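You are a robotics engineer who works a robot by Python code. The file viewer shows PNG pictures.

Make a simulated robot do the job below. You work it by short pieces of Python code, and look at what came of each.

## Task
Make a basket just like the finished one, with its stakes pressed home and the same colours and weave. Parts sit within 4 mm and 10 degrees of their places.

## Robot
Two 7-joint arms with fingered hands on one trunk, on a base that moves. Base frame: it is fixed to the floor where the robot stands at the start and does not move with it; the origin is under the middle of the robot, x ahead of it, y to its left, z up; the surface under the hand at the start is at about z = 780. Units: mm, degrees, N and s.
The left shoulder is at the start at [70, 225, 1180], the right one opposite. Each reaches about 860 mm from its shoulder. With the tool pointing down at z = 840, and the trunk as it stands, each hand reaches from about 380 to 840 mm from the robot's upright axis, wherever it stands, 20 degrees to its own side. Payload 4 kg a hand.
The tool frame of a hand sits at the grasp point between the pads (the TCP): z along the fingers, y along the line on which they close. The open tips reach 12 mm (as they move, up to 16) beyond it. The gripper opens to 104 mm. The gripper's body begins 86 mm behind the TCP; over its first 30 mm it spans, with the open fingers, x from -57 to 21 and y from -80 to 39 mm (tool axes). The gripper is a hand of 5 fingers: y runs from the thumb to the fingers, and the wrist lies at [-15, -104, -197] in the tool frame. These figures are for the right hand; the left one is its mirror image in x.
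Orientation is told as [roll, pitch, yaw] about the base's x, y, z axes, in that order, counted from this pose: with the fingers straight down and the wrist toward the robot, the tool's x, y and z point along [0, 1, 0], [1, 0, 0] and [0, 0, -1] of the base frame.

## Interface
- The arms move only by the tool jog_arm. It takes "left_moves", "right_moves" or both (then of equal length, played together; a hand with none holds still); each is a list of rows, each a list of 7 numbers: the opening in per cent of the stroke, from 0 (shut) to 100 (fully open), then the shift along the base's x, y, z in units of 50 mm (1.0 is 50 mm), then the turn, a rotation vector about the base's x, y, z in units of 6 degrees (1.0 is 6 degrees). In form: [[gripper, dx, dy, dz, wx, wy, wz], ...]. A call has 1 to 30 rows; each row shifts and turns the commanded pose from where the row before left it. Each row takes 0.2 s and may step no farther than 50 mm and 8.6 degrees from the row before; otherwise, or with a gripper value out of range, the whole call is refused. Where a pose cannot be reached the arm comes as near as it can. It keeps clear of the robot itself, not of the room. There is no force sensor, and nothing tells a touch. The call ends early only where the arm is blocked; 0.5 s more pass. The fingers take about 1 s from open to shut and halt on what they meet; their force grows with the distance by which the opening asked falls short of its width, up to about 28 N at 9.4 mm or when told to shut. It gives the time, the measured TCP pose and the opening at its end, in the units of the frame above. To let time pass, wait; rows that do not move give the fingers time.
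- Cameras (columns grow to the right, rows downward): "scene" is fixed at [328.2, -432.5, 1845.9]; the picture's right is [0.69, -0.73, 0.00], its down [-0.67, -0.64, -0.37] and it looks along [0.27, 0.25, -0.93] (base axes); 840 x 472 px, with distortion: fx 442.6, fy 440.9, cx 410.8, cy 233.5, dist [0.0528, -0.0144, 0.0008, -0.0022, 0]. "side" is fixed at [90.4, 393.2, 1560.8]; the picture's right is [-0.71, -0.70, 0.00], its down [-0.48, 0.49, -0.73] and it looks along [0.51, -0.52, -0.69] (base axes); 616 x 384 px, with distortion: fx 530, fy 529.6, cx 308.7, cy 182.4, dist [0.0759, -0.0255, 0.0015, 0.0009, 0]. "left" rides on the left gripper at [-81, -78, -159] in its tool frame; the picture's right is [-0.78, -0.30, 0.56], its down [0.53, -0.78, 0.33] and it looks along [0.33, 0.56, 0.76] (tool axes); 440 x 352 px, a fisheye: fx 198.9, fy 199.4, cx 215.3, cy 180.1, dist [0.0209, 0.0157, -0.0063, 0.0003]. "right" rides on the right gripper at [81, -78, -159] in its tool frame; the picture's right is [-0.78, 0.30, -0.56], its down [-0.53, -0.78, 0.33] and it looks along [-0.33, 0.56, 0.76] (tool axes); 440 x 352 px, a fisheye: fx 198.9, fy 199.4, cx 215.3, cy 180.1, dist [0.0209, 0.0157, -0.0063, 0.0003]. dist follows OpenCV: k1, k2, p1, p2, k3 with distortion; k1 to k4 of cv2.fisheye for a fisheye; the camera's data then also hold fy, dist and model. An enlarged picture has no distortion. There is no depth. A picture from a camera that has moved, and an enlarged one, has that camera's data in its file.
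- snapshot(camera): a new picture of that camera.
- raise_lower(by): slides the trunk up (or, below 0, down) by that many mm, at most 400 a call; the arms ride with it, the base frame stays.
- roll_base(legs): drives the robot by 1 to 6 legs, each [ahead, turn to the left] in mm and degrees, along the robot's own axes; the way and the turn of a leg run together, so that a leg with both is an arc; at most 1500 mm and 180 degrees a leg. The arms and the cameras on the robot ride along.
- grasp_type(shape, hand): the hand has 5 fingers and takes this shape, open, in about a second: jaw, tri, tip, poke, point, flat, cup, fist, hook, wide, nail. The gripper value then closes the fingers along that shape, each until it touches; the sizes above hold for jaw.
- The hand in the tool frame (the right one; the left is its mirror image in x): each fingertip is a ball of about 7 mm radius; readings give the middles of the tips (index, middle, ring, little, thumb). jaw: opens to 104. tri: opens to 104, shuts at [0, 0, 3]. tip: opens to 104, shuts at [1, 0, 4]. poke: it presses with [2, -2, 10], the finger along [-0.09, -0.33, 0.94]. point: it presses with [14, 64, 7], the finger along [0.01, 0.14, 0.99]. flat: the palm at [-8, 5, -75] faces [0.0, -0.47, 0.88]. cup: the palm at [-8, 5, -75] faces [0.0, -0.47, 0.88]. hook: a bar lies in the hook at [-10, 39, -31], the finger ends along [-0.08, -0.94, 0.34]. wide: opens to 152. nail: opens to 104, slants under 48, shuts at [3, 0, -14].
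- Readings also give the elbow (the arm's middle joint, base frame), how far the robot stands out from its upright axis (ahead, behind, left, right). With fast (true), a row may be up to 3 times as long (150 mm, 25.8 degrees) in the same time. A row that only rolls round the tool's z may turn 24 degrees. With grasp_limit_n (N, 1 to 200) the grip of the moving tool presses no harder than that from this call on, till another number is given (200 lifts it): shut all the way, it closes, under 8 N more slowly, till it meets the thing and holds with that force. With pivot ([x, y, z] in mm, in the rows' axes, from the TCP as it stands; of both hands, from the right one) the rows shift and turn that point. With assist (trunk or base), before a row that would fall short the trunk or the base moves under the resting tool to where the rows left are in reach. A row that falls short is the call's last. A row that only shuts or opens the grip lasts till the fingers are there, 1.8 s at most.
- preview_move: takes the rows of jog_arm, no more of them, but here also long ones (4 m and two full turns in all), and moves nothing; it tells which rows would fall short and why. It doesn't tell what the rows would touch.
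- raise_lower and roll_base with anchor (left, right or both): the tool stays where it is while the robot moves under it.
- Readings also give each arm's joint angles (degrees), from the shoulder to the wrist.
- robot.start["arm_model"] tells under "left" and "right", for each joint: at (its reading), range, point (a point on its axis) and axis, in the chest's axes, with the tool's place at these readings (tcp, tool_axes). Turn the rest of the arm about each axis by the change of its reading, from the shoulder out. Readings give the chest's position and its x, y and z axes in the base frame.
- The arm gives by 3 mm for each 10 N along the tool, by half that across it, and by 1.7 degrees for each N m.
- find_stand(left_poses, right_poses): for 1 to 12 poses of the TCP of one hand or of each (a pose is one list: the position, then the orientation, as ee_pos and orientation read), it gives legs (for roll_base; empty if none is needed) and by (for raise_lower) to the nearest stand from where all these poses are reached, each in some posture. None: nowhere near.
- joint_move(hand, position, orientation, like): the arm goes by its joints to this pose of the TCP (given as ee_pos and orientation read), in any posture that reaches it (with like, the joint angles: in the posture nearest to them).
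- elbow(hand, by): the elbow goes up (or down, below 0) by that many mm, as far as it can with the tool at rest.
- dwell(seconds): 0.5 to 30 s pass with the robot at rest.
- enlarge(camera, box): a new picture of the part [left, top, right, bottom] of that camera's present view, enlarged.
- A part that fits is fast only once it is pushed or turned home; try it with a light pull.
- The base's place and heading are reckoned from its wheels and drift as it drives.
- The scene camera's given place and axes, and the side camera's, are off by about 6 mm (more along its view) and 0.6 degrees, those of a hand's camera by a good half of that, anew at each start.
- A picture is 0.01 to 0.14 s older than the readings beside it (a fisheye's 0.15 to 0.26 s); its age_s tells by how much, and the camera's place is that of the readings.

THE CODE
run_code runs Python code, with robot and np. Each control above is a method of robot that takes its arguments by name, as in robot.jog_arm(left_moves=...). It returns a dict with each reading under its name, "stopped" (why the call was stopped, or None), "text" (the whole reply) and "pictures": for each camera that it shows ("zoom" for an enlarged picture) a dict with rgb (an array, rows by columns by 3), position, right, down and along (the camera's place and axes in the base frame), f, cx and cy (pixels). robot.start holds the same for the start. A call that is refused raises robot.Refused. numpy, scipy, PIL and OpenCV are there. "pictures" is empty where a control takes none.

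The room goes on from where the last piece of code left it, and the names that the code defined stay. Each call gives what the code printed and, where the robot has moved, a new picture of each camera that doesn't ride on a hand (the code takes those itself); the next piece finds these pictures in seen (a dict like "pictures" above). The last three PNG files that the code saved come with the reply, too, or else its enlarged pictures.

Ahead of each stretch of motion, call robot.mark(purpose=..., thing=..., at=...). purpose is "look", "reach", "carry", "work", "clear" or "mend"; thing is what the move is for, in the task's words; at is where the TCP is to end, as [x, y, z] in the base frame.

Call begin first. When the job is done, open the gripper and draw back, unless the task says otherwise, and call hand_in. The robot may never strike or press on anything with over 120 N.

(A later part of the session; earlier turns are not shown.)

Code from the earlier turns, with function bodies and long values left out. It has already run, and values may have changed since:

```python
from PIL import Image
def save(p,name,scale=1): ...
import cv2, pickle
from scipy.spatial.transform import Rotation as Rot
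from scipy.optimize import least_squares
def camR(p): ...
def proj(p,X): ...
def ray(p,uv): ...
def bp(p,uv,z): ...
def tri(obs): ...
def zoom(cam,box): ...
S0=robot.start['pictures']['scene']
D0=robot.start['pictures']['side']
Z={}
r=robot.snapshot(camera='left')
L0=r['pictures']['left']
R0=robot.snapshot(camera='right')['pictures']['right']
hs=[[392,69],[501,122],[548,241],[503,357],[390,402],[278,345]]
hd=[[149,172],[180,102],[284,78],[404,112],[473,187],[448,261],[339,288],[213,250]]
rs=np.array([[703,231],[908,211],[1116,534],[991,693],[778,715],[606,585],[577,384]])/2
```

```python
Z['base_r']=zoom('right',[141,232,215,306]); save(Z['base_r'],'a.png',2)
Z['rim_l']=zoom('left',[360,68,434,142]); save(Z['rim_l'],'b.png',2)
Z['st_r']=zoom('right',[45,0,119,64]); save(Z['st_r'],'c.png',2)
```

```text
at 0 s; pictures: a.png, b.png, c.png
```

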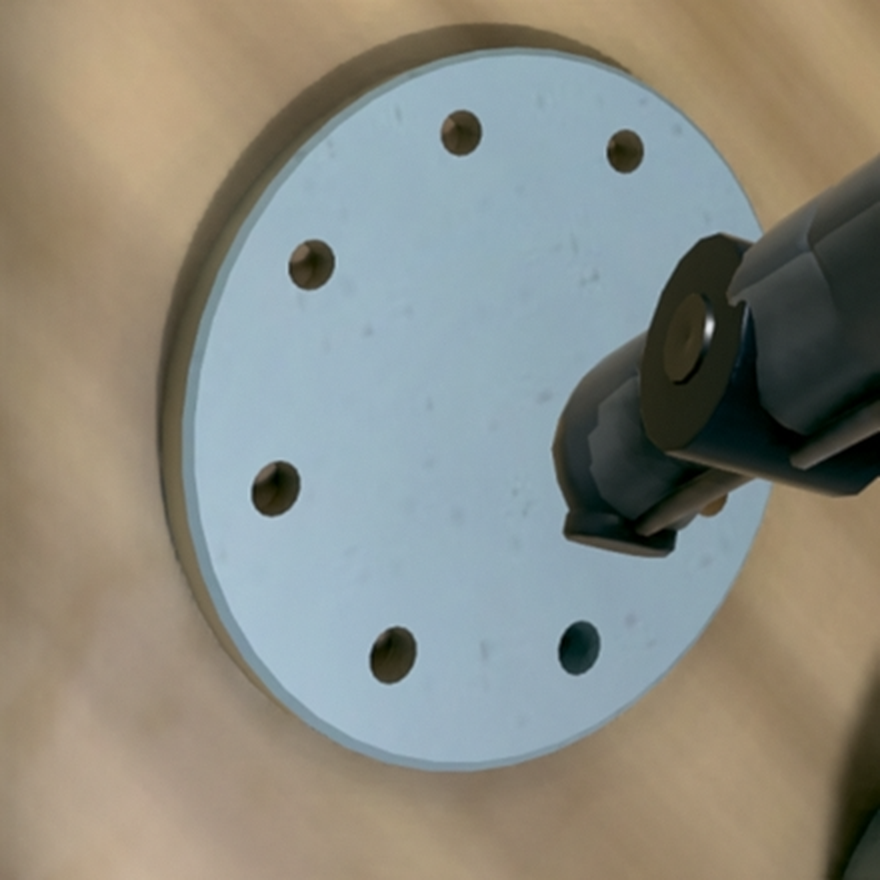

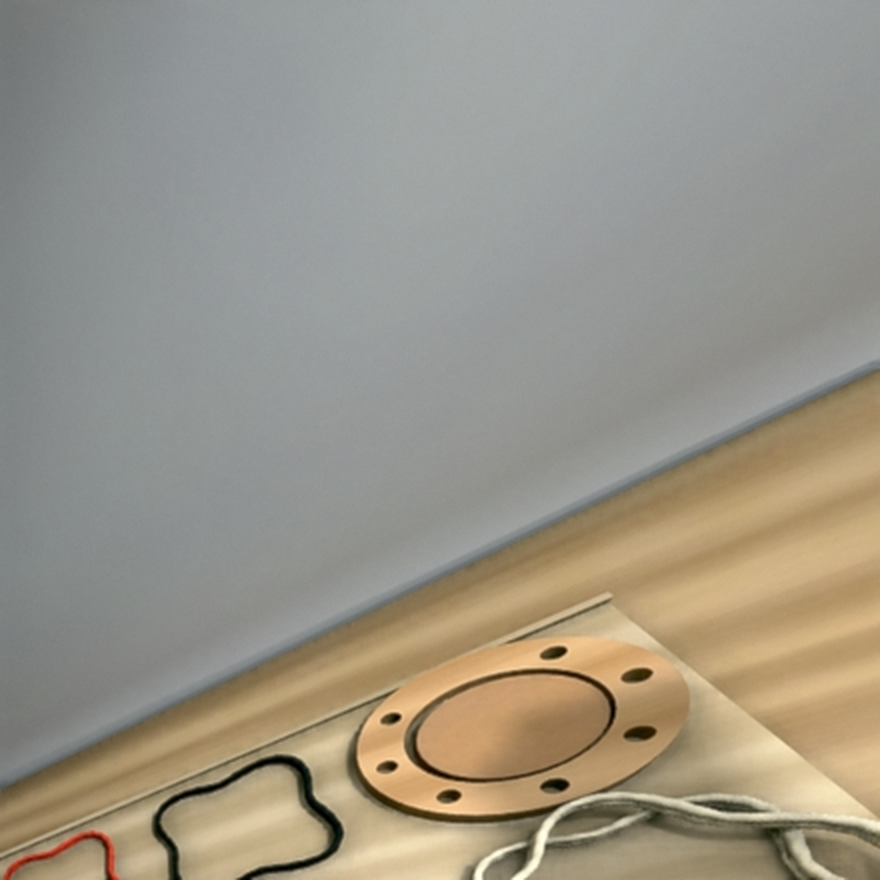

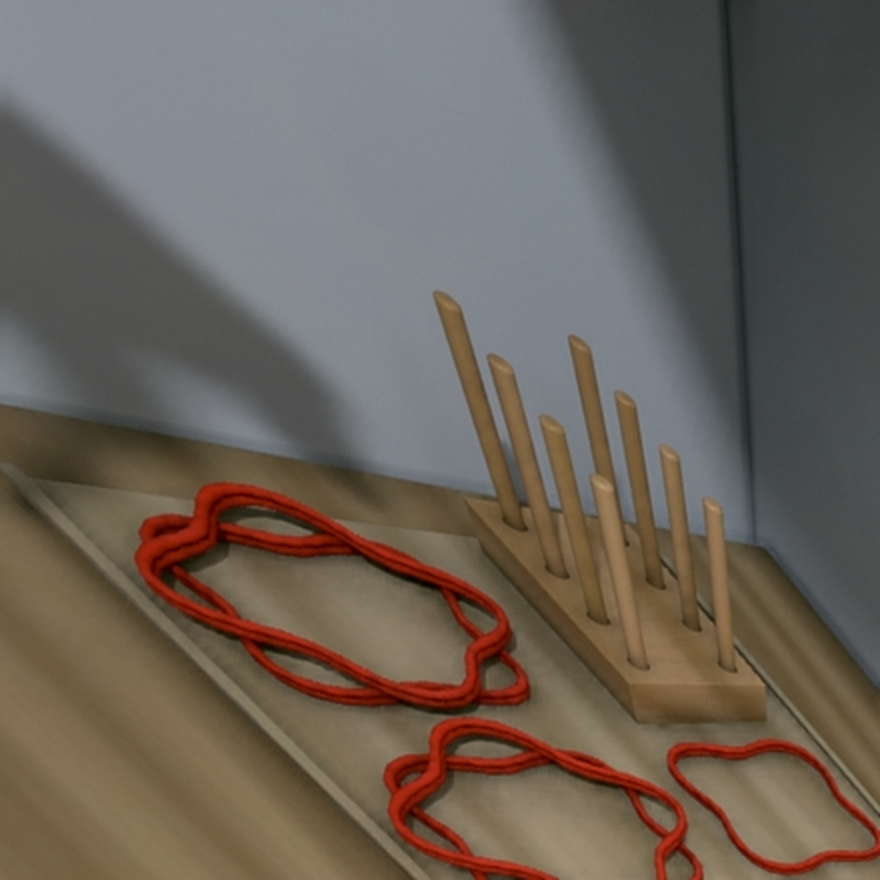

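```python
for k in ['base_r','rim_l','st_r','st_l']: print(k,Z[k]['along'],Z[k]['cx'],Z[k]['cy'])
print(R0['along'],L0['along'])
CAM={'s':0,'d':1,'r':2,'l':3}
def corr(p,c):
    R=camR(p); U,_,Vt=np.linalg.svd(R); R=U@Vt
    q=dict(p); q['position']=p['position']+c[:3]@R
    R2=Rot.from_rotvec(np.radians(c[3:6])).as_matrix()@R
    q['right'],q['down'],q['along']=R2; return q
OBS=[] # (picture, cam letter, point name, uv)
def add(key,cam,d,sc=2,pic=None):
    for n,uv in d.items(): OBS.append((pic if pic is not None else Z[key],cam,n,(np.array(uv,float)+0.5)/sc-0.5))
add('st_s','s',dict(N0=(553,186),N1=(628,305),N2=(703,426),N3=(781,550),F0=(798,80),F1=(874,197),F2=(952,316),F3=(1032,438),cNR=(771,899),cFR=(1130,730),cNL=(497,452),cFL=(850,296),bFR=(1130,803)))
add('st_d','d',dict(N0=(295,326),N1=(446,278),N2=(595,232),N3=(739,186),F0=(246,176),F1=(394,133),F2=(537,89),F3=(677,47),cNR=(889,483),cFR=(791,268),cNL=(353,669),cFL=(281,431),bNR=(906,557)))
add('st_l','l',dict(N1=(183,494),N2=(319,438),N3=(466,374),F0=(60,335),F1=(181,274),F2=(310,211),F3=(450,141),cNR=(753,622),cFR=(710,293),cNL=(259,785),bNR=(804,667),bFR=(757,352)))
add('st_r','r',dict(N0=(446,299),N1=(499,362),N2=(551,423),N3=(601,482),F0=(579,342),F1=(625,398),F2=(669,452),F3=(712,505),cNR=(632,684),cFR=(765,683),bNR=(638,722),bFR=(767,720)))
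add('rim_s','s',dict(h0=(703,231),h1=(908,211),h3=(1116,534),h4=(991,693),h5=(778,715),h6=(606,585),h7=(577,384)))
add('rim_d','d',dict(h1=(229,136),h0=(244,242),h7=(375,313),h6=(543,304),h5=(643,220),h4=(618,115),h3=(490,50)))
add('rim_r','r',dict(h0=(319,258),h1=(489,250),h3=(706,502),h4=(645,631),h5=(479,661),h6=(301,559),h7=(233,385)))
add('rim_l','l',dict(h1=(390,719),h0=(386,767),h7=(448,796),h6=(554,786),h5=(639,734),h4=(636,675),h3=(553,652)))
add('base_s','s',{f'b{i}':hs[i] for i in range(6)},1)
add('base_d','d',{f'b{i}':hd[i] for i in range(8)},1)
add('base_r','r',dict(b0=(461,132),b1=(625,151),b4=(579,647),b5=(393,654),b6=(275,488),b7=(311,264)))
add('modtop_d','d',dict(m0=(483,137),m1=(321,258),m2=(423,444),m3=(744,587),m4=(1090,595),m7=(808,145),m6=(1121,275)))
add('modtop_r','r',dict(m1=(446,151),m2=(323,280),m3=(283,570),m4=(365,838),m0=(571,216),m7=(648,428),m6=(632,701)))
def BA(OBS,fixed={},extra=None,verbose=True):
    names=sorted({o[2] for o in OBS if o[2] not in fixed})
    X0={}
    for n in names:
        ob=[(o[0],o[3]) for o in OBS if o[2]==n]
        X0[n]=tri(ob)[0] if len(ob)>1 else bp(ob[0][0],ob[0][1],800)[0]
    sig=np.array([[6,6,9,.6,.6,.6]]*2+[[3.3,3.3,4,.35,.35,.35]]*2)/np.array([1.3,1.3,1,1.3,1.3,1.3])
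    groups={}
    for o in OBS: groups.setdefault(id(o[0]),[]).append(o)
    def res(x):
        C=x[:24].reshape(4,6); P=dict(zip(names,x[24:].reshape(-1,3))); P.update(fixed)
        r=[(C/sig).ravel()]
        for g in groups.values():
            p=corr(g[0][0],C[CAM[g[0][1]]]); r.append(((proj(p,[P[o[2]] for o in g])-np.array([o[3] for o in g]))/0.7).ravel())
        for pre,s in (('b',.1),('h',.1),('m',.2)):
            zs=np.array([P[n][2] for n in names if n[0]==pre and n[1:].isdigit()])
            if len(zs): r.append((zs-zs.mean())/s)
        zs=np.array([P[n][2] for n in names if n[0] in 'NF' and n[1:].isdigit()]); r.append((zs-zs.mean())/.2)
        if extra: r.append(extra(P))
        return np.concatenate(r)
    s=least_squares(res,np.r_[np.zeros(24),np.concatenate([X0[n] for n in names])],loss='soft_l1',f_scale=2)
    C=s.x[:24].reshape(4,6); P=dict(zip(names,s.x[24:].reshape(-1,3)))
    if verbose:
        print(C); PP=dict(P);PP.update(fixed)
        for g in groups.values():
            p=corr(g[0][0],C[CAM[g[0][1]]]); e=proj(p,[PP[o[2]] for o in g])-np.array([o[3] for o in g]); print(g[0][1],g[0][2],'rms',np.sqrt((e**2).mean()).round(2),'max',np.abs(e).max().round(2))
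    return C,P
C,P=BA(OBS)
for n in P: print(n,P[n])
```

```text
base_r [ 0.56 -0.33 -0.76] 420.7 -236.7
rim_l [ 0.56  0.33 -0.76] -53.6 493.2
st_r [ 0.56 -0.33 -0.76] 607.0 607.0
st_l [ 0.56  0.33 -0.76] 176.3 402.6
[ 0.56 -0.33 -0.76] [ 0.56  0.33 -0.76]
[[ 4.31 -1.02 -7.94  0.29 -0.18 -0.11]
 [-1.91 -5.3   2.83 -0.22 -0.21 -0.11]
 [-1.79  0.33  0.06  0.1  -0.    0.15]
 [ 0.58  1.24 -0.92  0.04  0.08  0.08]]
s N0 rms 0.26 max 0.98
d N0 rms 0.3 max 0.75
l N1 rms 0.43 max 1.08
r N0 rms 0.41 max 1.36
s h0 rms 0.16 max 0.36
d h1 rms 0.2 max 0.4
r h0 rms 0.2 max 0.57
l h1 rms 0.2 max 0.54
s b0 rms 0.25 max 0.47
d b0 rms 0.22 max 0.55
r b0 rms 0.17 max 0.28
d m0 rms 0.27 max 0.5
r m1 rms 0.36 max 0.64
F0 [883.47 163.42 915.99]
F1 [872.16 129.02 916.  ]
F2 [860.94  94.86 916.02]
F3 [849.76  60.52 916.02]
N0 [826.25 181.82 916.01]
N1 [815.23 147.58 916.  ]
N2 [803.78 113.55 915.98]
N3 [792.72  79.43 916.  ]
b0 [ 480.32 -468.82  801.12]
b1 [ 494.04 -511.18  801.12]
b2 [ 473.8  -550.92  801.11]
b3 [ 431.53 -564.51  801.12]
b4 [ 391.89 -544.23  801.1 ]
b5 [ 378.28 -501.86  801.1 ]
b6 [ 398.4  -462.18  801.12]
b7 [ 440.64 -448.54  801.12]
bFR [861.42  40.49 787.43]
bNR [772.98  69.52 787.16]
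cFL [904.6  172.8  816.68]
cFR [860.87  40.49 816.96]
cNL [815.57 202.08 816.56]
cNR [772.75  69.59 815.81]
h0 [ 715.7  -257.12  797.19]
h1 [ 749.33 -286.    797.2 ]
h3 [ 723.79 -364.22  797.21]
h4 [ 679.4 -367.4  797.2]
h5 [ 645.66 -338.34  797.19]
h6 [ 642.36 -294.06  797.19]
h7 [ 671.34 -260.44  797.19]
m0 [ 401.99 -741.04  916.66]
m1 [ 404.2  -696.74  916.64]
m2 [ 374.3  -663.83  916.61]
m3 [ 329.83 -662.13  916.63]
m4 [ 297.07 -691.83  916.65]
m6 [ 324.83 -769.17  916.62]
m7 [ 369.26 -771.34  916.55]
at 0 s; pictures: none, as the robot has not moved
```

```python
from scipy.ndimage import map_coordinates, gaussian_filter
def cp(p,cam): return corr(p,C[CAM[cam]])
def circ(c,r,a): return np.c_[c[0]+r*np.cos(a),c[1]+r*np.sin(a),np.full(len(a),c[2])]
def samp(img,uv): return np.stack([map_coordinates(img[...,k],[uv[...,1],uv[...,0]],order=1,mode='nearest') for k in range(3)],-1)
def draw(p,curves,name,sc=2,pts=[]):
    im=cv2.resize(np.ascontiguousarray(p['rgb']).astype('uint8'),None,fx=sc,fy=sc,interpolation=cv2.INTER_CUBIC)
    cols=[(0,255,0),(255,0,255),(0,255,255),(255,255,0),(80,120,255)]
    for i,X in enumerate(curves):
        for u in (proj(p,X)+.5)*sc-.5:
            if np.all(np.abs(u)<1e4): cv2.circle(im,(int(round(u[0])),int(round(u[1]))),1,cols[i%5],-1)
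    Image.fromarray(im).save(name)
def edgefit(p,curve,x0,w=3,iters=4,sigma=0.7,prior=None):
    # curve(x)-> Nx3 points and Nx3 slightly outward points; p may be a list of pictures
    ps=p if isinstance(p,list) else [p]
    imgs=[gaussian_filter(np.asarray(q['rgb'],float),(sigma,sigma,0)) for q in ps]
    x=np.array(x0,float)
    for it in range(iters):
        data=[]
        for j,(q,img) in enumerate(zip(ps,imgs)):
            X,T=curve(x,j); u=proj(q,X); t=proj(q,T)-u; t/=np.linalg.norm(t,axis=1)[:,None]; n=np.c_[t[:,1],-t[:,0]]
            s=np.arange(-w,w+.01,.25); v=samp(img,u[:,None]+n[:,None]*s[None,:,None])
            g=np.linalg.norm(np.gradient(v,axis=1),axis=2); k=g.argmax(1); gm=g.max(1)
            ok=(k>0)&(k<len(s)-1)&(gm>0.8)&(u[:,0]>2)&(u[:,1]>2)&(u[:,0]<img.shape[1]-3)&(u[:,1]<img.shape[0]-3)
            kk=np.clip(k,1,len(s)-2); i=np.arange(len(k)); a,b,c=g[i,kk-1],g[i,kk],g[i,kk+1]
            off=s[kk]+.25*np.clip(.5*(a-c)/(a-2*b+c-1e-9),-1,1)
            data.append((u+n*off[:,None],n,ok))
        def res(x):
            r=[(((proj(q,curve(x,j)[0])-e)*n).sum(1))[ok] for j,(q,(e,n,ok)) in enumerate(zip(ps,data))]
            if prior: r.append(prior(x))
            return np.concatenate(r)
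        s_=least_squares(res,x,loss='cauchy',f_scale=.5); x=s_.x
    rr=res(x); return x,float(np.median(np.abs(rr))),len(rr)
A=np.linspace(0,2*np.pi,120,endpoint=False)
ps=[cp(Z['rim_s'],'s'),cp(Z['rim_d'],'d'),cp(Z['rim_r'],'r')]
cf=lambda x,j:(circ(x[:3],x[3],A),circ(x[:3],x[3],A+.01))
H=np.array([P[f'h{i}'] for i in (0,1,3,4,5,6,7)])
def octfit(H,idx):
    f=lambda x:(circ([x[0],x[1],0],x[2],x[3]-np.array(idx)*np.pi/4)[:,:2]-H[:,:2]).ravel()
    c=H.mean(0); s=least_squares(f,[c[0],c[1],58,np.arctan2(*(H[0]-c)[[1,0]])+idx[0]*np.pi/4]); return s.x,np.abs(s.fun).max()
xr,e=octfit(H,[0,1,3,4,5,6,7]); print('rim',xr,np.degrees(xr[3]),e)
xb,e=octfit(np.array([P[f'b{i}'] for i in range(8)]),list(range(8))); print('base',xb,np.degrees(xb[3]),e)
ro=edgefit(ps,cf,[xr[0],xr[1],797.2,71]); print('rim outer',ro)
ri=edgefit(ps,cf,[xr[0],xr[1],797.2,45.5]); print('rim inner',ri)
pd_=bp(ps[0],np.array([[650,470],[1047,480],[840,288],[855,665]])/2,795); print(pd_)
c=pd_.mean(0)
for z0 in (792,795,797): print('disc',edgefit(ps,cf,[c[0],c[1],z0,42]))
dd=edgefit(ps,cf,[c[0],c[1],795,42])[0]
cur=[circ(x[:3],x[3],A) for x in (ro[0],ri[0],dd)]+[circ([ro[0][0],ro[0][1],787.2],ro[0][3],A)]
draw(ps[0],cur,'a.png');draw(ps[1],cur,'b.png');draw(ps[2],cur,'c.png')
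```

```text
rim [ 697.54 -312.25   58.09    1.25] 71.78896613481523 0.12223819408387726
base [ 436.11 -506.53   58.14    0.71] 40.427943220227355 0.13428809473987258
rim outer (array([ 697.53, -312.27,  797.04,   71.06]), 0.14918027484819896, 347)
rim inner (array([ 697.55, -312.29,  797.09,   45.94]), 0.13287715060666438, 359)
[[ 668.23 -284.05  795.  ]
 [ 723.82 -346.07  795.  ]
 [ 726.72 -286.61  795.  ]
 [ 665.38 -342.88  795.  ]]
disc (array([ 696.22, -315.4 ,  794.27,   42.11]), 0.374312746836161, 333)
disc (array([ 696.22, -315.4 ,  794.27,   42.11]), 0.37990383853160575, 333)
disc (array([ 696.22, -315.4 ,  794.27,   42.11]), 0.38019228022574314, 334)
at 0 s; pictures: a.png, b.png, c.png
```

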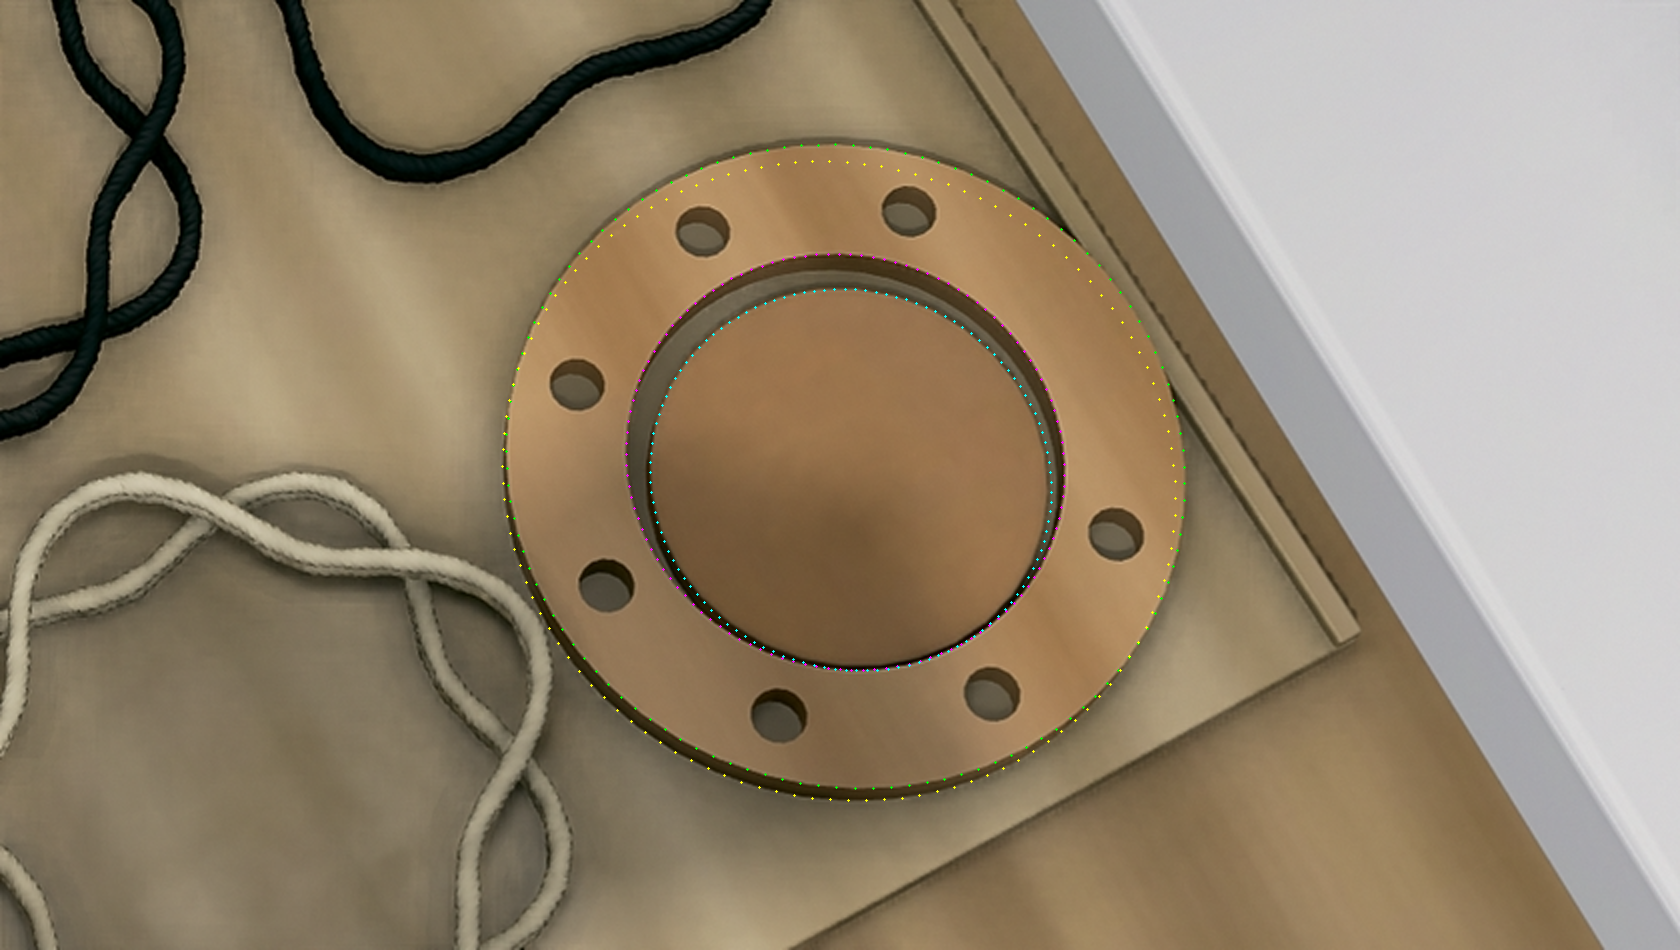

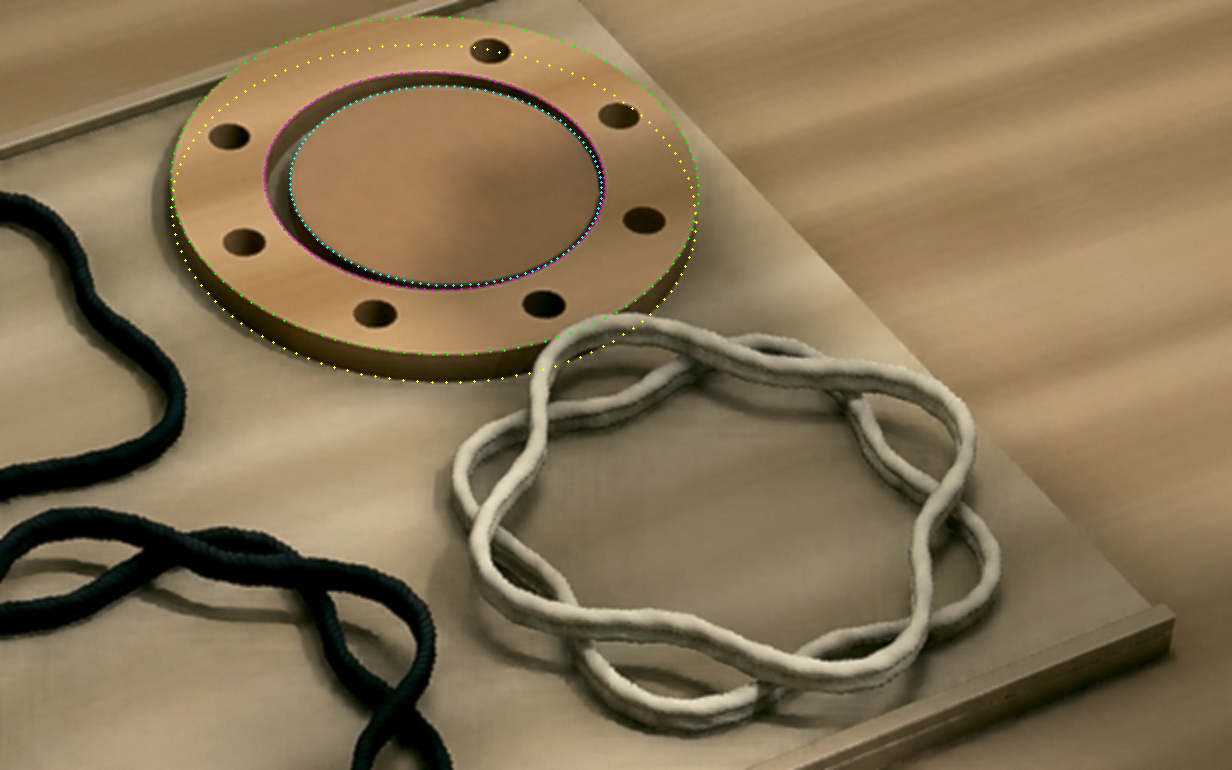

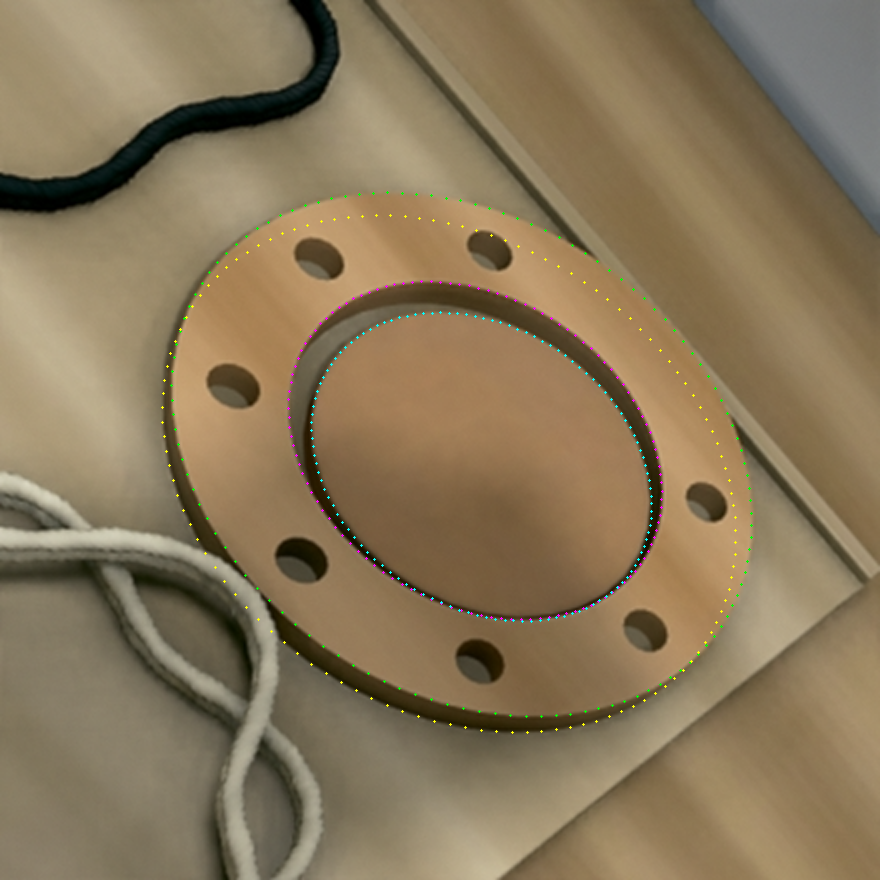

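```python
cent={'W':(556,-270),'K':(606,-118),'Ra':(652,24),'Rb':(698,170),'Rs':(789,-23),'Ks':(741,-165)}
def zoomat(cam,X,size,pic=None,sq=False):
    p=pic if pic is not None else (S0 if cam=='scene' else D0)
    u=proj(p,X)[0]; H,W=p['rgb'].shape[:2]; w=size; h=size if sq else size*H/W
    return zoom(cam,[max(0,u[0]-w/2),max(0,u[1]-h/2),min(W,u[0]+w/2),min(H,u[1]+h/2)])
for k,c in cent.items(): Z['ring'+k]=zoomat('scene',[c[0],c[1]+8,795],140)
def ortho(p,c,z,half=90,res=0.25):
    g=np.arange(-half,half,res); xx,yy=np.meshgrid(c[0]-g,c[1]-g,indexing='ij')
    uv=proj(p,np.c_[xx.ravel(),yy.ravel(),np.full(xx.size,z)]).reshape(xx.shape+(2,)).astype('float32')
    return cv2.remap(np.ascontiguousarray(p['rgb']).astype('uint8'),uv[...,0],uv[...,1],cv2.INTER_CUBIC)
ims=[ortho(cp(Z['ring'+k],'s'),c,795 if k[-1]=='s' else 803,90,.36) for k,c in cent.items()]
Image.fromarray(np.vstack([np.hstack(ims[:3]),np.hstack(ims[3:])])).save('a.png')
Image.fromarray(ortho(cp(S0,'s'),(500,-200),783,700,1.2)).save('b.png')
Image.fromarray(ortho(cp(D0,'d'),(500,-200),783,700,1.2)).save('c.png')
```

```text
at 0 s; pictures: a.png, b.png, c.png
```

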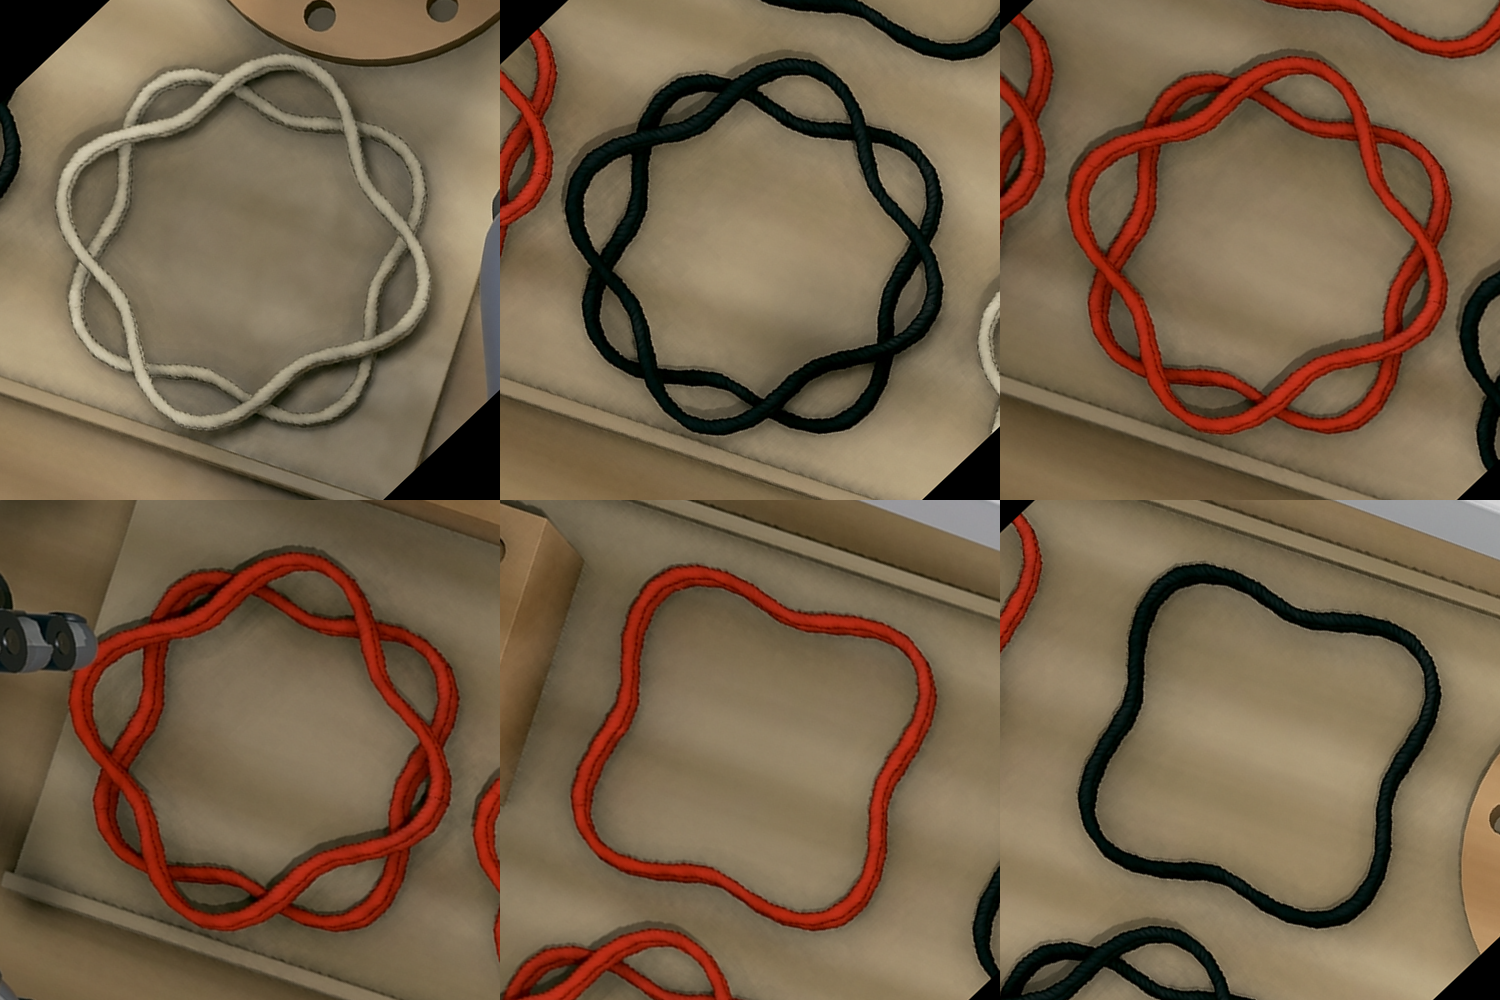

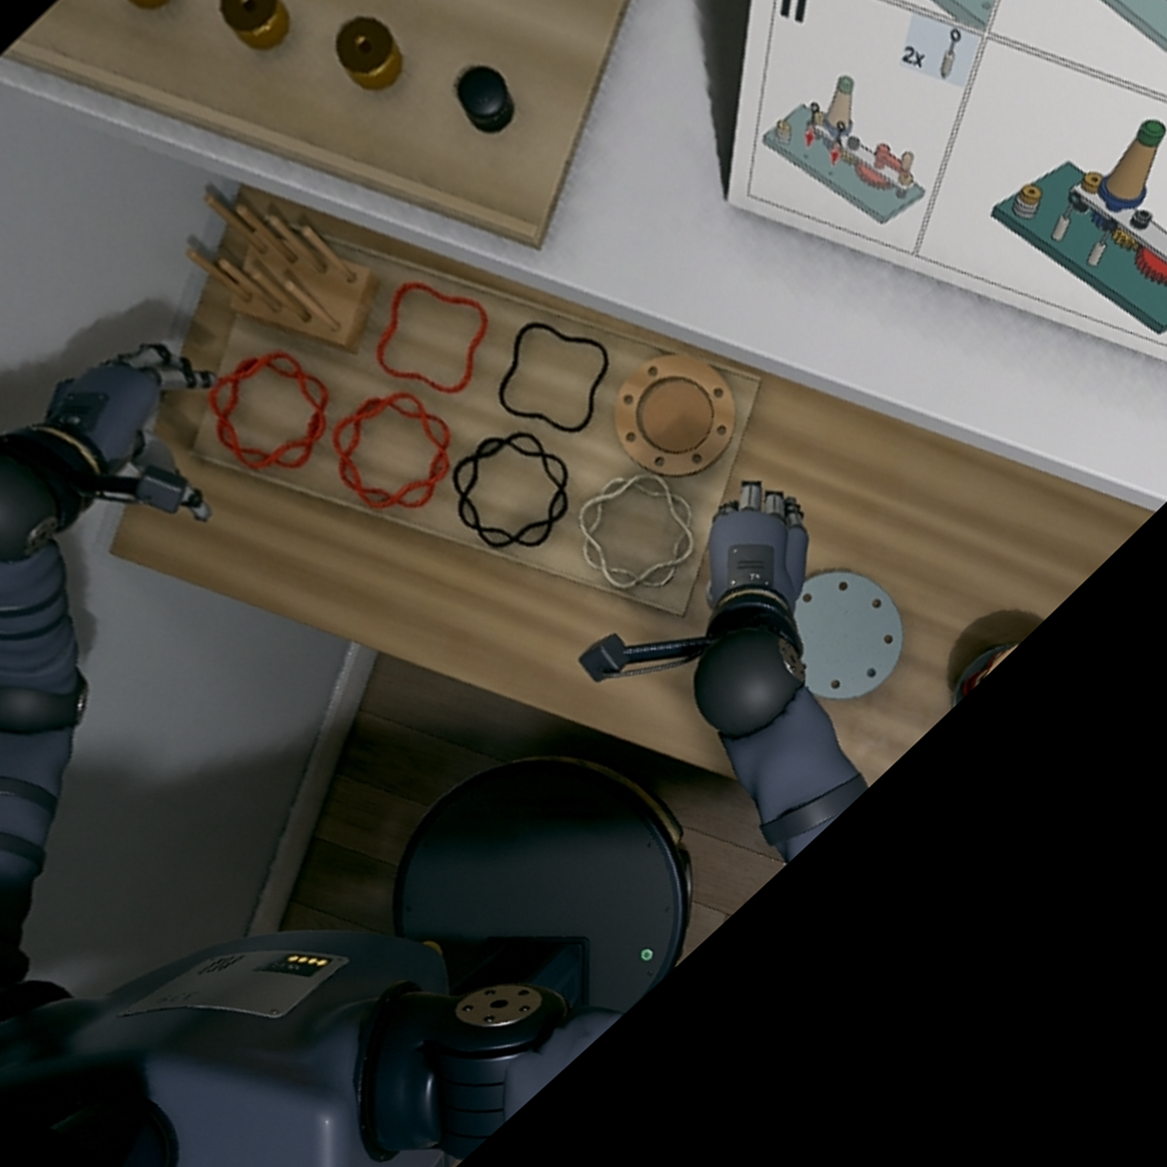

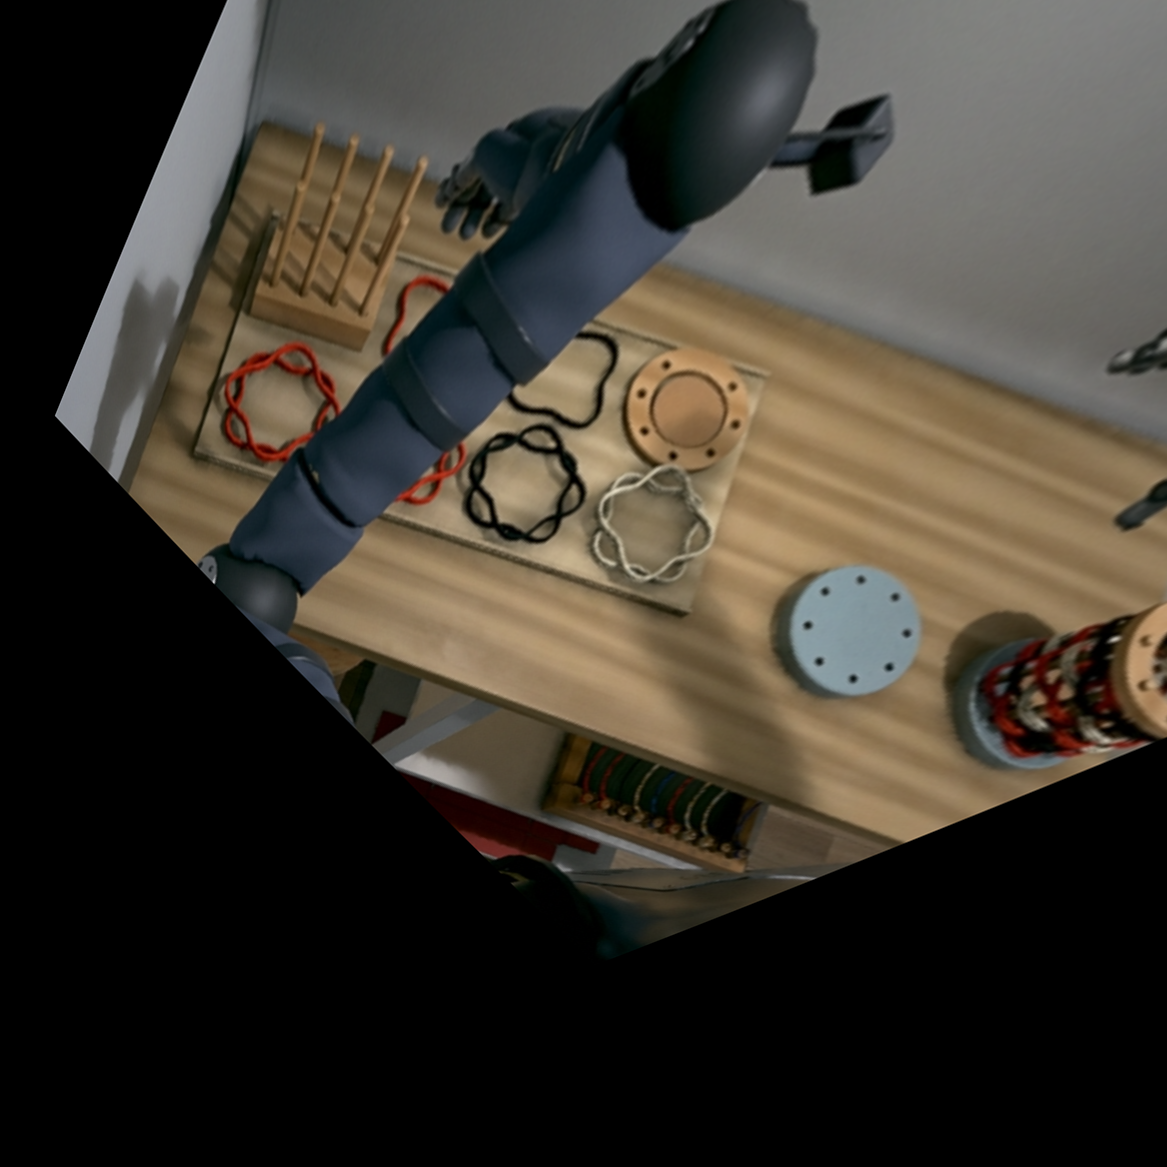

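```python
def gam(p,g=0.5): return (255*(np.asarray(p['rgb'])/255.)**g).astype('uint8')
Image.fromarray(cv2.resize(np.hstack([gam(L0),gam(R0)]),None,fx=2,fy=2,interpolation=cv2.INTER_CUBIC)).save('a.png')
for p in (L0,R0):
    for uv in ([60,30],[30,60],[100,3],[340,3],[380,30],[410,70],[435,130],[435,225]):
        d=ray(p,uv)[0]; V=np.array([.95,-.31,0]); t=(915-p['position']@V)/(d@V); print(uv,d,p['position']+t*d)
ZT=788.0
def ringpts(c,phi,th,z,par,off=0):
    R,A1,A2=par; r=R+A1*np.cos(4*th)+A2*np.cos(8*th); dr=-4*A1*np.sin(4*th)-8*A2*np.sin(8*th)
    a=th+phi; er=np.c_[np.cos(a),np.sin(a)]; et=np.c_[-np.sin(a),np.cos(a)]
    n=(r[:,None]*er-dr[:,None]*et); n/=np.linalg.norm(n,axis=1)[:,None]
    return np.c_[np.array(c[:2])+r[:,None]*er+off*n,np.full(len(th),z)]
def colmask(rgb,col):
    f=np.asarray(rgb,float); r,g,b=f[...,0],f[...,1],f[...,2]
    if col=='R': return np.clip(((r-g)/(r+g+10)-.22)/.25,0,1)
    if col=='K': return np.clip((60-r)/35,0,1)
    if col=='W': return np.clip((f.mean(2)-gaussian_filter(f.mean(2),10))/40,0,1)
TH=np.linspace(0,2*np.pi,240,endpoint=False)
from scipy.optimize import minimize
def ringfit(pics,col,x0,z0,par=(58,9,0),freepar=False,freez=False,sig=2):
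    ms=[gaussian_filter(colmask(p['rgb'],col),sig) for p in pics]
    def cost(x):
        pr=x[3:6] if freepar else par; z=x[-1] if freez else z0; s=0
        for p,m in zip(pics,ms):
            for dz in ((7.5,) if col=='W' else (2.5,7.5)):
                u=proj(p,ringpts(x[:2],np.radians(x[2]),TH,z+dz,pr)); s-=map_coordinates(m,[u[:,1],u[:,0]],order=1).mean()
        return s
    x=np.r_[x0,par if freepar else [],[z0] if freez else []]
    s=minimize(cost,x,method='Powell',options=dict(xtol=1e-3,ftol=1e-6,direc=np.eye(len(x))*.5)) if False else minimize(cost,x,method='Nelder-Mead',options=dict(initial_simplex=np.vstack([x,x+np.eye(len(x))*1.5]),xatol=.01,fatol=1e-6,maxiter=3000))
    return s.x,s.fun
RG={}
for k in ('Rs','Ks'):
    x,f=ringfit([cp(Z['ring'+k],'s')],k[0],[*cent[k],27],ZT,freepar=True); print(k,x,f); RG[k]=x[:3]
for k in ('W','K','Ra','Rb'):
    for lv,(ph,z) in enumerate(((27,ZT),(-17,ZT+10))):
        x,f=ringfit([cp(Z['ring'+k],'s')],k[0],[*cent[k],ph],z,freepar=True); print(k,lv,x,f); RG[k+str(lv)]=x[:3]
```

```text
[60, 30] [0.93 0.33 0.17] [1024.78  188.84 1307.86]
[30, 60] [0.85 0.48 0.2 ] [1067.14  318.65 1348.05]
[100, 3] [0.98 0.15 0.1 ] [ 989.22   79.85 1265.74]
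[340, 3] [ 0.68 -0.6  -0.42] [ 861.37 -311.93  993.03]
[380, 30] [ 0.53 -0.67 -0.52] [ 830.71 -405.88  891.1 ]
[410, 70] [ 0.37 -0.67 -0.64] [ 792.89 -521.78  714.46]
[435, 130] [ 0.15 -0.62 -0.77] [ 701.56 -801.68  223.23]
[435, 225] [-0.14 -0.42 -0.9 ] [ -28228.24  -89457.5  -187645.62]
[60, 30] [ 0.56  0.64 -0.53] [1141.8   547.45  514.09]
[30, 60] [ 0.42  0.67 -0.62] [1374.41 1260.27 -233.41]
[100, 3] [ 0.71  0.57 -0.42] [1030.83  207.37  846.79]
[340, 3] [ 0.98 -0.17  0.14] [ 832.89 -399.22 1291.69]
[380, 30] [ 0.92 -0.35  0.2 ] [ 806.93 -478.75 1322.07]
[410, 70] [ 0.83 -0.52  0.22] [ 777.9  -567.74 1332.64]
[435, 130] [ 0.67 -0.72  0.2 ] [ 735.02 -699.13 1332.96]
[435, 225] [ 0.38 -0.92  0.07] [ 648.26 -965.01 1278.39]
Rs [790.61 -23.58  26.85  57.99   9.23   0.  ] -1.9780326612116106
Ks [ 743.14 -167.94   26.83   58.01    9.23    0.01] -1.9764773633798352
W 0 [ 559.15 -267.5    26.87   57.96    9.5     0.04] -0.7360602686338245
W 1 [ 559.08 -267.5   -18.16   57.97    9.27    0.04] -0.9343449712150819
K 0 [ 607.18 -119.51   26.83   57.98    9.23    0.  ] -1.9817469148598246
K 1 [ 607.16 -119.44  -18.17   58.      9.21    0.06] -1.9849631961209693
Ra 0 [653.71  21.24  26.81  57.95   9.19   0.  ] -1.9842727067666932
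Ra 1 [653.74  21.29 -18.19  57.95   9.2    0.03] -1.986442546660916
Rb 0 [701.04 166.27  26.79  57.91   9.15   0.01] -1.9828843969017997
Rb 1 [701.   166.28 -18.    57.84   9.06   0.  ] -1.9728931641749892
at 0 s; pictures: a.png
```

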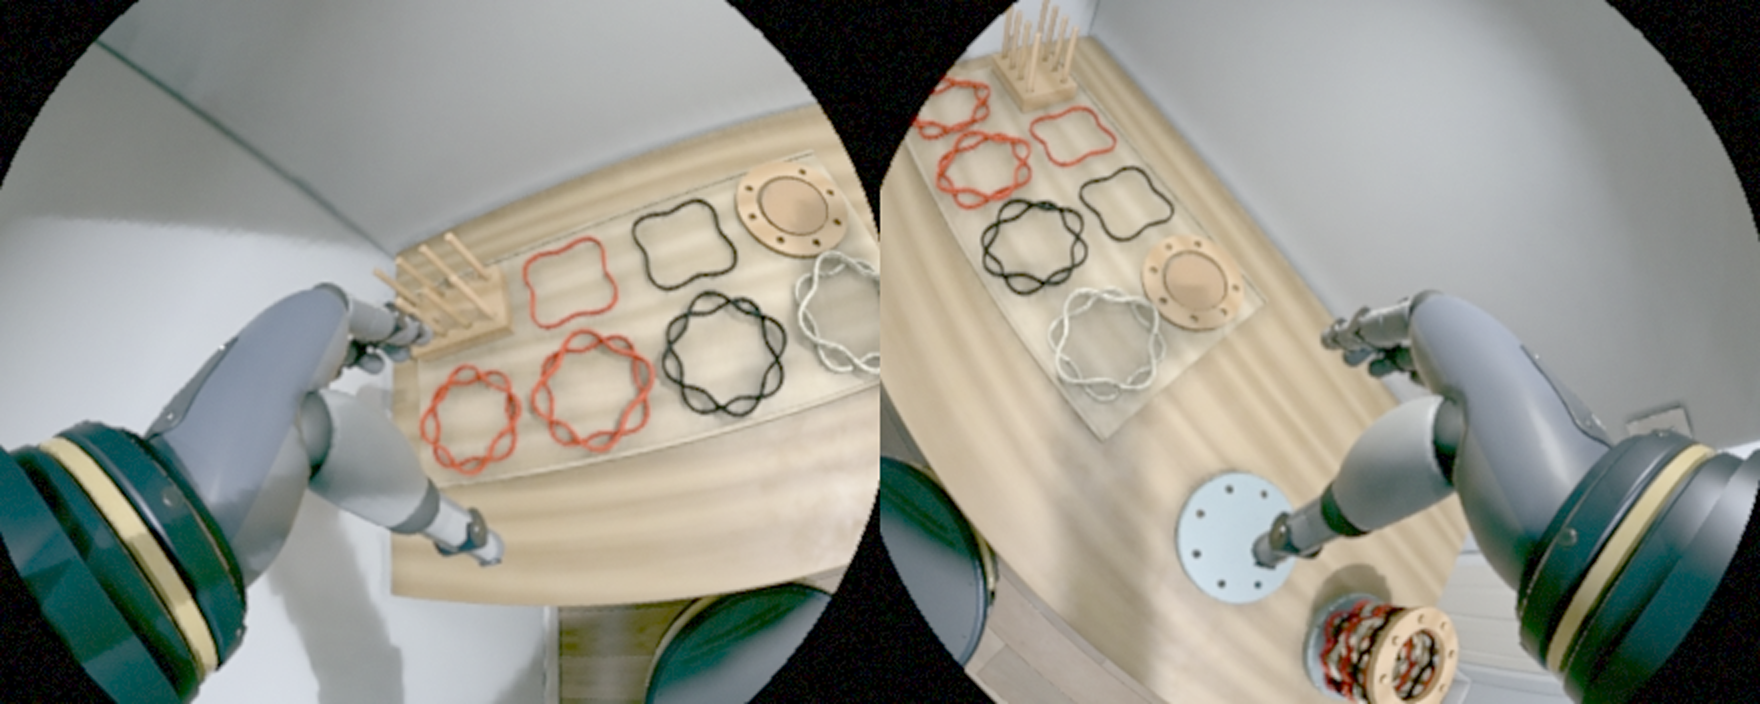

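```python
AM=robot.start['arm_model']
R_home=np.array([[0,1,0],[1,0,0],[0,0,-1.]]).T
def Rori(o): return Rot.from_euler('xyz',o,degrees=True).as_matrix()@R_home
def oriR(R): return Rot.from_matrix(R@R_home.T).as_euler('xyz',degrees=True)
def Rz(a): return Rot.from_euler('z',a,degrees=True).as_matrix()
def fk(h,q):
    m=AM[h]; R=np.eye(3); t=np.zeros(3); pts=[]; axs=[]
    for i in range(7):
        a=np.array(m['axis'][i]); a/=np.linalg.norm(a); p=np.array(m['point'][i])
        pts.append(R@p+t); axs.append(R@a)
        Ri=Rot.from_rotvec(a*np.radians(q[i]-m['at'][i])).as_matrix()
        t=t+R@(p-Ri@p); R=R@Ri
    return R@np.array(m['tcp'])+t, R@np.array(m['tool_axes']).T, np.array(pts), np.array(axs)
def ik(h,pos,Rt,stand,q0,n=60,center=0.02):
    x,y,hd_,zc=stand; Rb=Rz(hd_); pt=Rb.T@(np.array(pos)-[x,y,zc]); Rt=Rb.T@Rt
    rg=np.array(AM[h]['range']); q=np.array(q0,float); mid=rg.mean(1); hw=(rg[:,1]-rg[:,0])/2
    for it in range(n):
        p,R,pts,axs=fk(h,q); e=np.r_[pt-p,200*Rot.from_matrix(Rt@R.T).as_rotvec()]
        J=np.r_[np.cross(axs,p-pts).T,200*axs.T]
        Ji=J.T@np.linalg.inv(J@J.T+25*np.eye(6)); s=(q-mid)/hw
        dq=Ji@e+(np.eye(7)-np.linalg.pinv(J)@J)@(-0.3*s**5)*(it<n-10)
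        dq*=min(1,.3/np.abs(dq).max()); q=np.clip(q+np.degrees(dq),rg[:,0],rg[:,1])
    p,R,pts,axs=fk(h,q); e=np.r_[pt-p,200*Rot.from_matrix(Rt@R.T).as_rotvec()]
    return q,np.linalg.norm(e),Rb@pts[3]+[x,y,zc]
TV=np.array([np.cos(np.radians(-18.17)),np.sin(np.radians(-18.17)),0]); TU=np.array([-TV[1],TV[0],0])
def uv_(p): p=np.r_[p[:2],0]; return np.array([p@TU,p@TV])
for h in ('left','right'):
    p,R,pts,axs=fk(h,AM[h]['at']); print(np.linalg.norm(pts[3]-pts[1]),np.linalg.norm(pts[5]-pts[3]),R.T@(pts[5]-p))
print({k:uv_(v) for k,v in RG.items()},uv_(xb),uv_(xr),uv_(P['F0']),uv_(P['N3']),uv_(np.array([350,-716])))
def reach(h,pos,yaw,stand):
    w=np.array(pos)+Rori([0,0,yaw])@np.array([15 if h=='left' else -15,-104,-197]); sh=np.array([stand[0],stand[1],stand[3]])+Rz(stand[2])@np.array([70,225 if h=='left' else -225,0]); return int(np.linalg.norm(w-sh))
T=[('left',[883,163,905],-5),('left',[436+20,-506-55,905],-60),('left',[436,-506,930],-49.6),('left',[436,-506,930],-4.6),('left',[790,-23,800],-63),('left',[790,-23,800],27),('left',[701,166,800],27),('left',[701,166,800],-63),('left',[559,-267,800],-63),('left',[697,-312,800],-63),('right',[697,-312,800],-63),('right',[697,-312,800],-10),('right',[559,-267,800],-18),('right',[559,-267,800],27),('right',[607,-119,800],27),('right',[743,-168,800],27),('right',[436,-506,930],-4.6),('right',[436,-506,930],-49.6)]
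print([t[0][0]+str(t[1][:2])+str(t[2]) for t in T])
for u,v,hd_ in ((-40,100,-35),(-40,100,-25),(-100,100,-25),(-100,100,-18),(-130,100,-25),(-100,100,-35),(-160,100,-18)):
    c=u*TU+v*TV; st=(c[0],c[1],hd_,1120); print(u,v,hd_,[reach(*t,st) for t in T])
```

```text
330.5422665862869 310.6328540254556 [  15.   -104.42 -197.19]
330.6024954533767 310.5683982635709 [ -15.   -104.49 -197.25]
{'Rs': array([224.14, 758.54]), 'Ks': array([ 72.17, 758.46]), 'W0': array([-79.8 , 614.69]), 'W1': array([-79.82, 614.62]), 'K0': array([ 75.8 , 614.17]), 'K1': array([ 75.85, 614.13]), 'Ra0': array([224.03, 614.49]), 'Ra1': array([224.09, 614.5 ]), 'Rb0': array([376.59, 614.23]), 'Rb1': array([376.59, 614.19])} [-345.28  572.32] [-79.16 760.13] [430.78 788.46] [322.67 728.42] [-571.15  555.82]
['l[883, 163]-5', 'l[456, -561]-60', 'l[436, -506]-49.6', 'l[436, -506]-4.6', 'l[790, -23]-63', 'l[790, -23]27', 'l[701, 166]27', 'l[701, 166]-63', 'l[559, -267]-63', 'l[697, -312]-63', 'r[697, -312]-63', 'r[697, -312]-10', 'r[559, -267]-18', 'r[559, -267]27', 'r[607, -119]27', 'r[743, -168]27', 'r[436, -506]-4.6', 'r[436, -506]-49.6']
-40 100 -35 [524, 558, 504, 561, 502, 458, 359, 458, 373, 503, 641, 594, 463, 479, 537, 661, 388, 374]
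-40 100 -25 [546, 595, 540, 595, 530, 493, 381, 471, 412, 542, 603, 554, 426, 440, 501, 623, 350, 334]
-100 100 -25 [575, 547, 491, 542, 548, 495, 407, 510, 391, 526, 630, 575, 454, 458, 535, 650, 335, 334]
-100 100 -18 [593, 572, 515, 564, 569, 520, 425, 522, 418, 554, 603, 547, 428, 431, 510, 623, 309, 305]
-130 100 -25 [592, 524, 467, 516, 559, 499, 422, 530, 384, 521, 646, 587, 470, 470, 554, 665, 332, 337]
-100 100 -35 [557, 509, 454, 507, 523, 463, 389, 500, 353, 488, 667, 613, 490, 497, 569, 687, 375, 375]
-160 100 -18 [625, 528, 470, 514, 591, 528, 454, 562, 405, 544, 636, 574, 463, 457, 549, 655, 303, 315]
at 0 s; pictures: none, as the robot has not moved
```

```python
robot.mark(purpose='reach',thing='rim',at=[697,-312,795])
r=robot.roll_base(legs=[[0,-33],[102,0]])
print(r['text']); LAST=r
L1=robot.snapshot(camera='left')['pictures']['left']; R1=robot.snapshot(camera='right')['pictures']['right']
Image.fromarray(cv2.resize(np.hstack([L1['rgb'],R1['rgb']]).astype('uint8'),None,fx=2,fy=2,interpolation=cv2.INTER_CUBIC)).save('a.png')
```

```text
time: 3.4
left_ee_pos: [617.0, -308.9, 1056.3]
left_orientation: [0.1, 0.0, -33.7]
left_width: 103.8
left_shape: jaw
left_fingertips: [[-5.9, 57.9, 2.8], [11.1, 59.5, 4.2], [27.8, 60.3, -0.6], [42.8, 57.0, -19.2], [-0.3, -58.8, 1.9]]
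left_joint angles: [58.3, 9.8, -32.4, 102.6, 21.2, -114.6, 37.5]
left_elbow: [534.3, -28.5, 1024.1]
right_ee_pos: [248.4, -647.0, 1071.1]
right_orientation: [-0.1, -0.1, -33.9]
right_width: 103.7
right_shape: jaw
right_fingertips: [[6.6, 58.1, 2.1], [-11.3, 59.5, 4.0], [-28.2, 58.7, 0.1], [-42.8, 56.7, -19.2], [0.2, -59.4, 1.2]]
right_joint angles: [10.0, 105.9, -3.2, 120.0, 87.2, -56.2, 34.3]
right_elbow: [-152.7, -550.6, 1274.2]
trunk travel left (down, up): [-675.0, 265.0]
robot x, y, heading: [83.4, -58.0, -33.7]
stands out: [656.0, 270.0, 338.0, 618.0]
chest position: [86.3, -58.2, 1179.8]
chest axes: [[0.8315, -0.5556, 0.0007], [0.5556, 0.8315, 0.0001], [-0.0007, 0.0003, 1.0]]
at 3 s; pictures: scene, side, a.png
```

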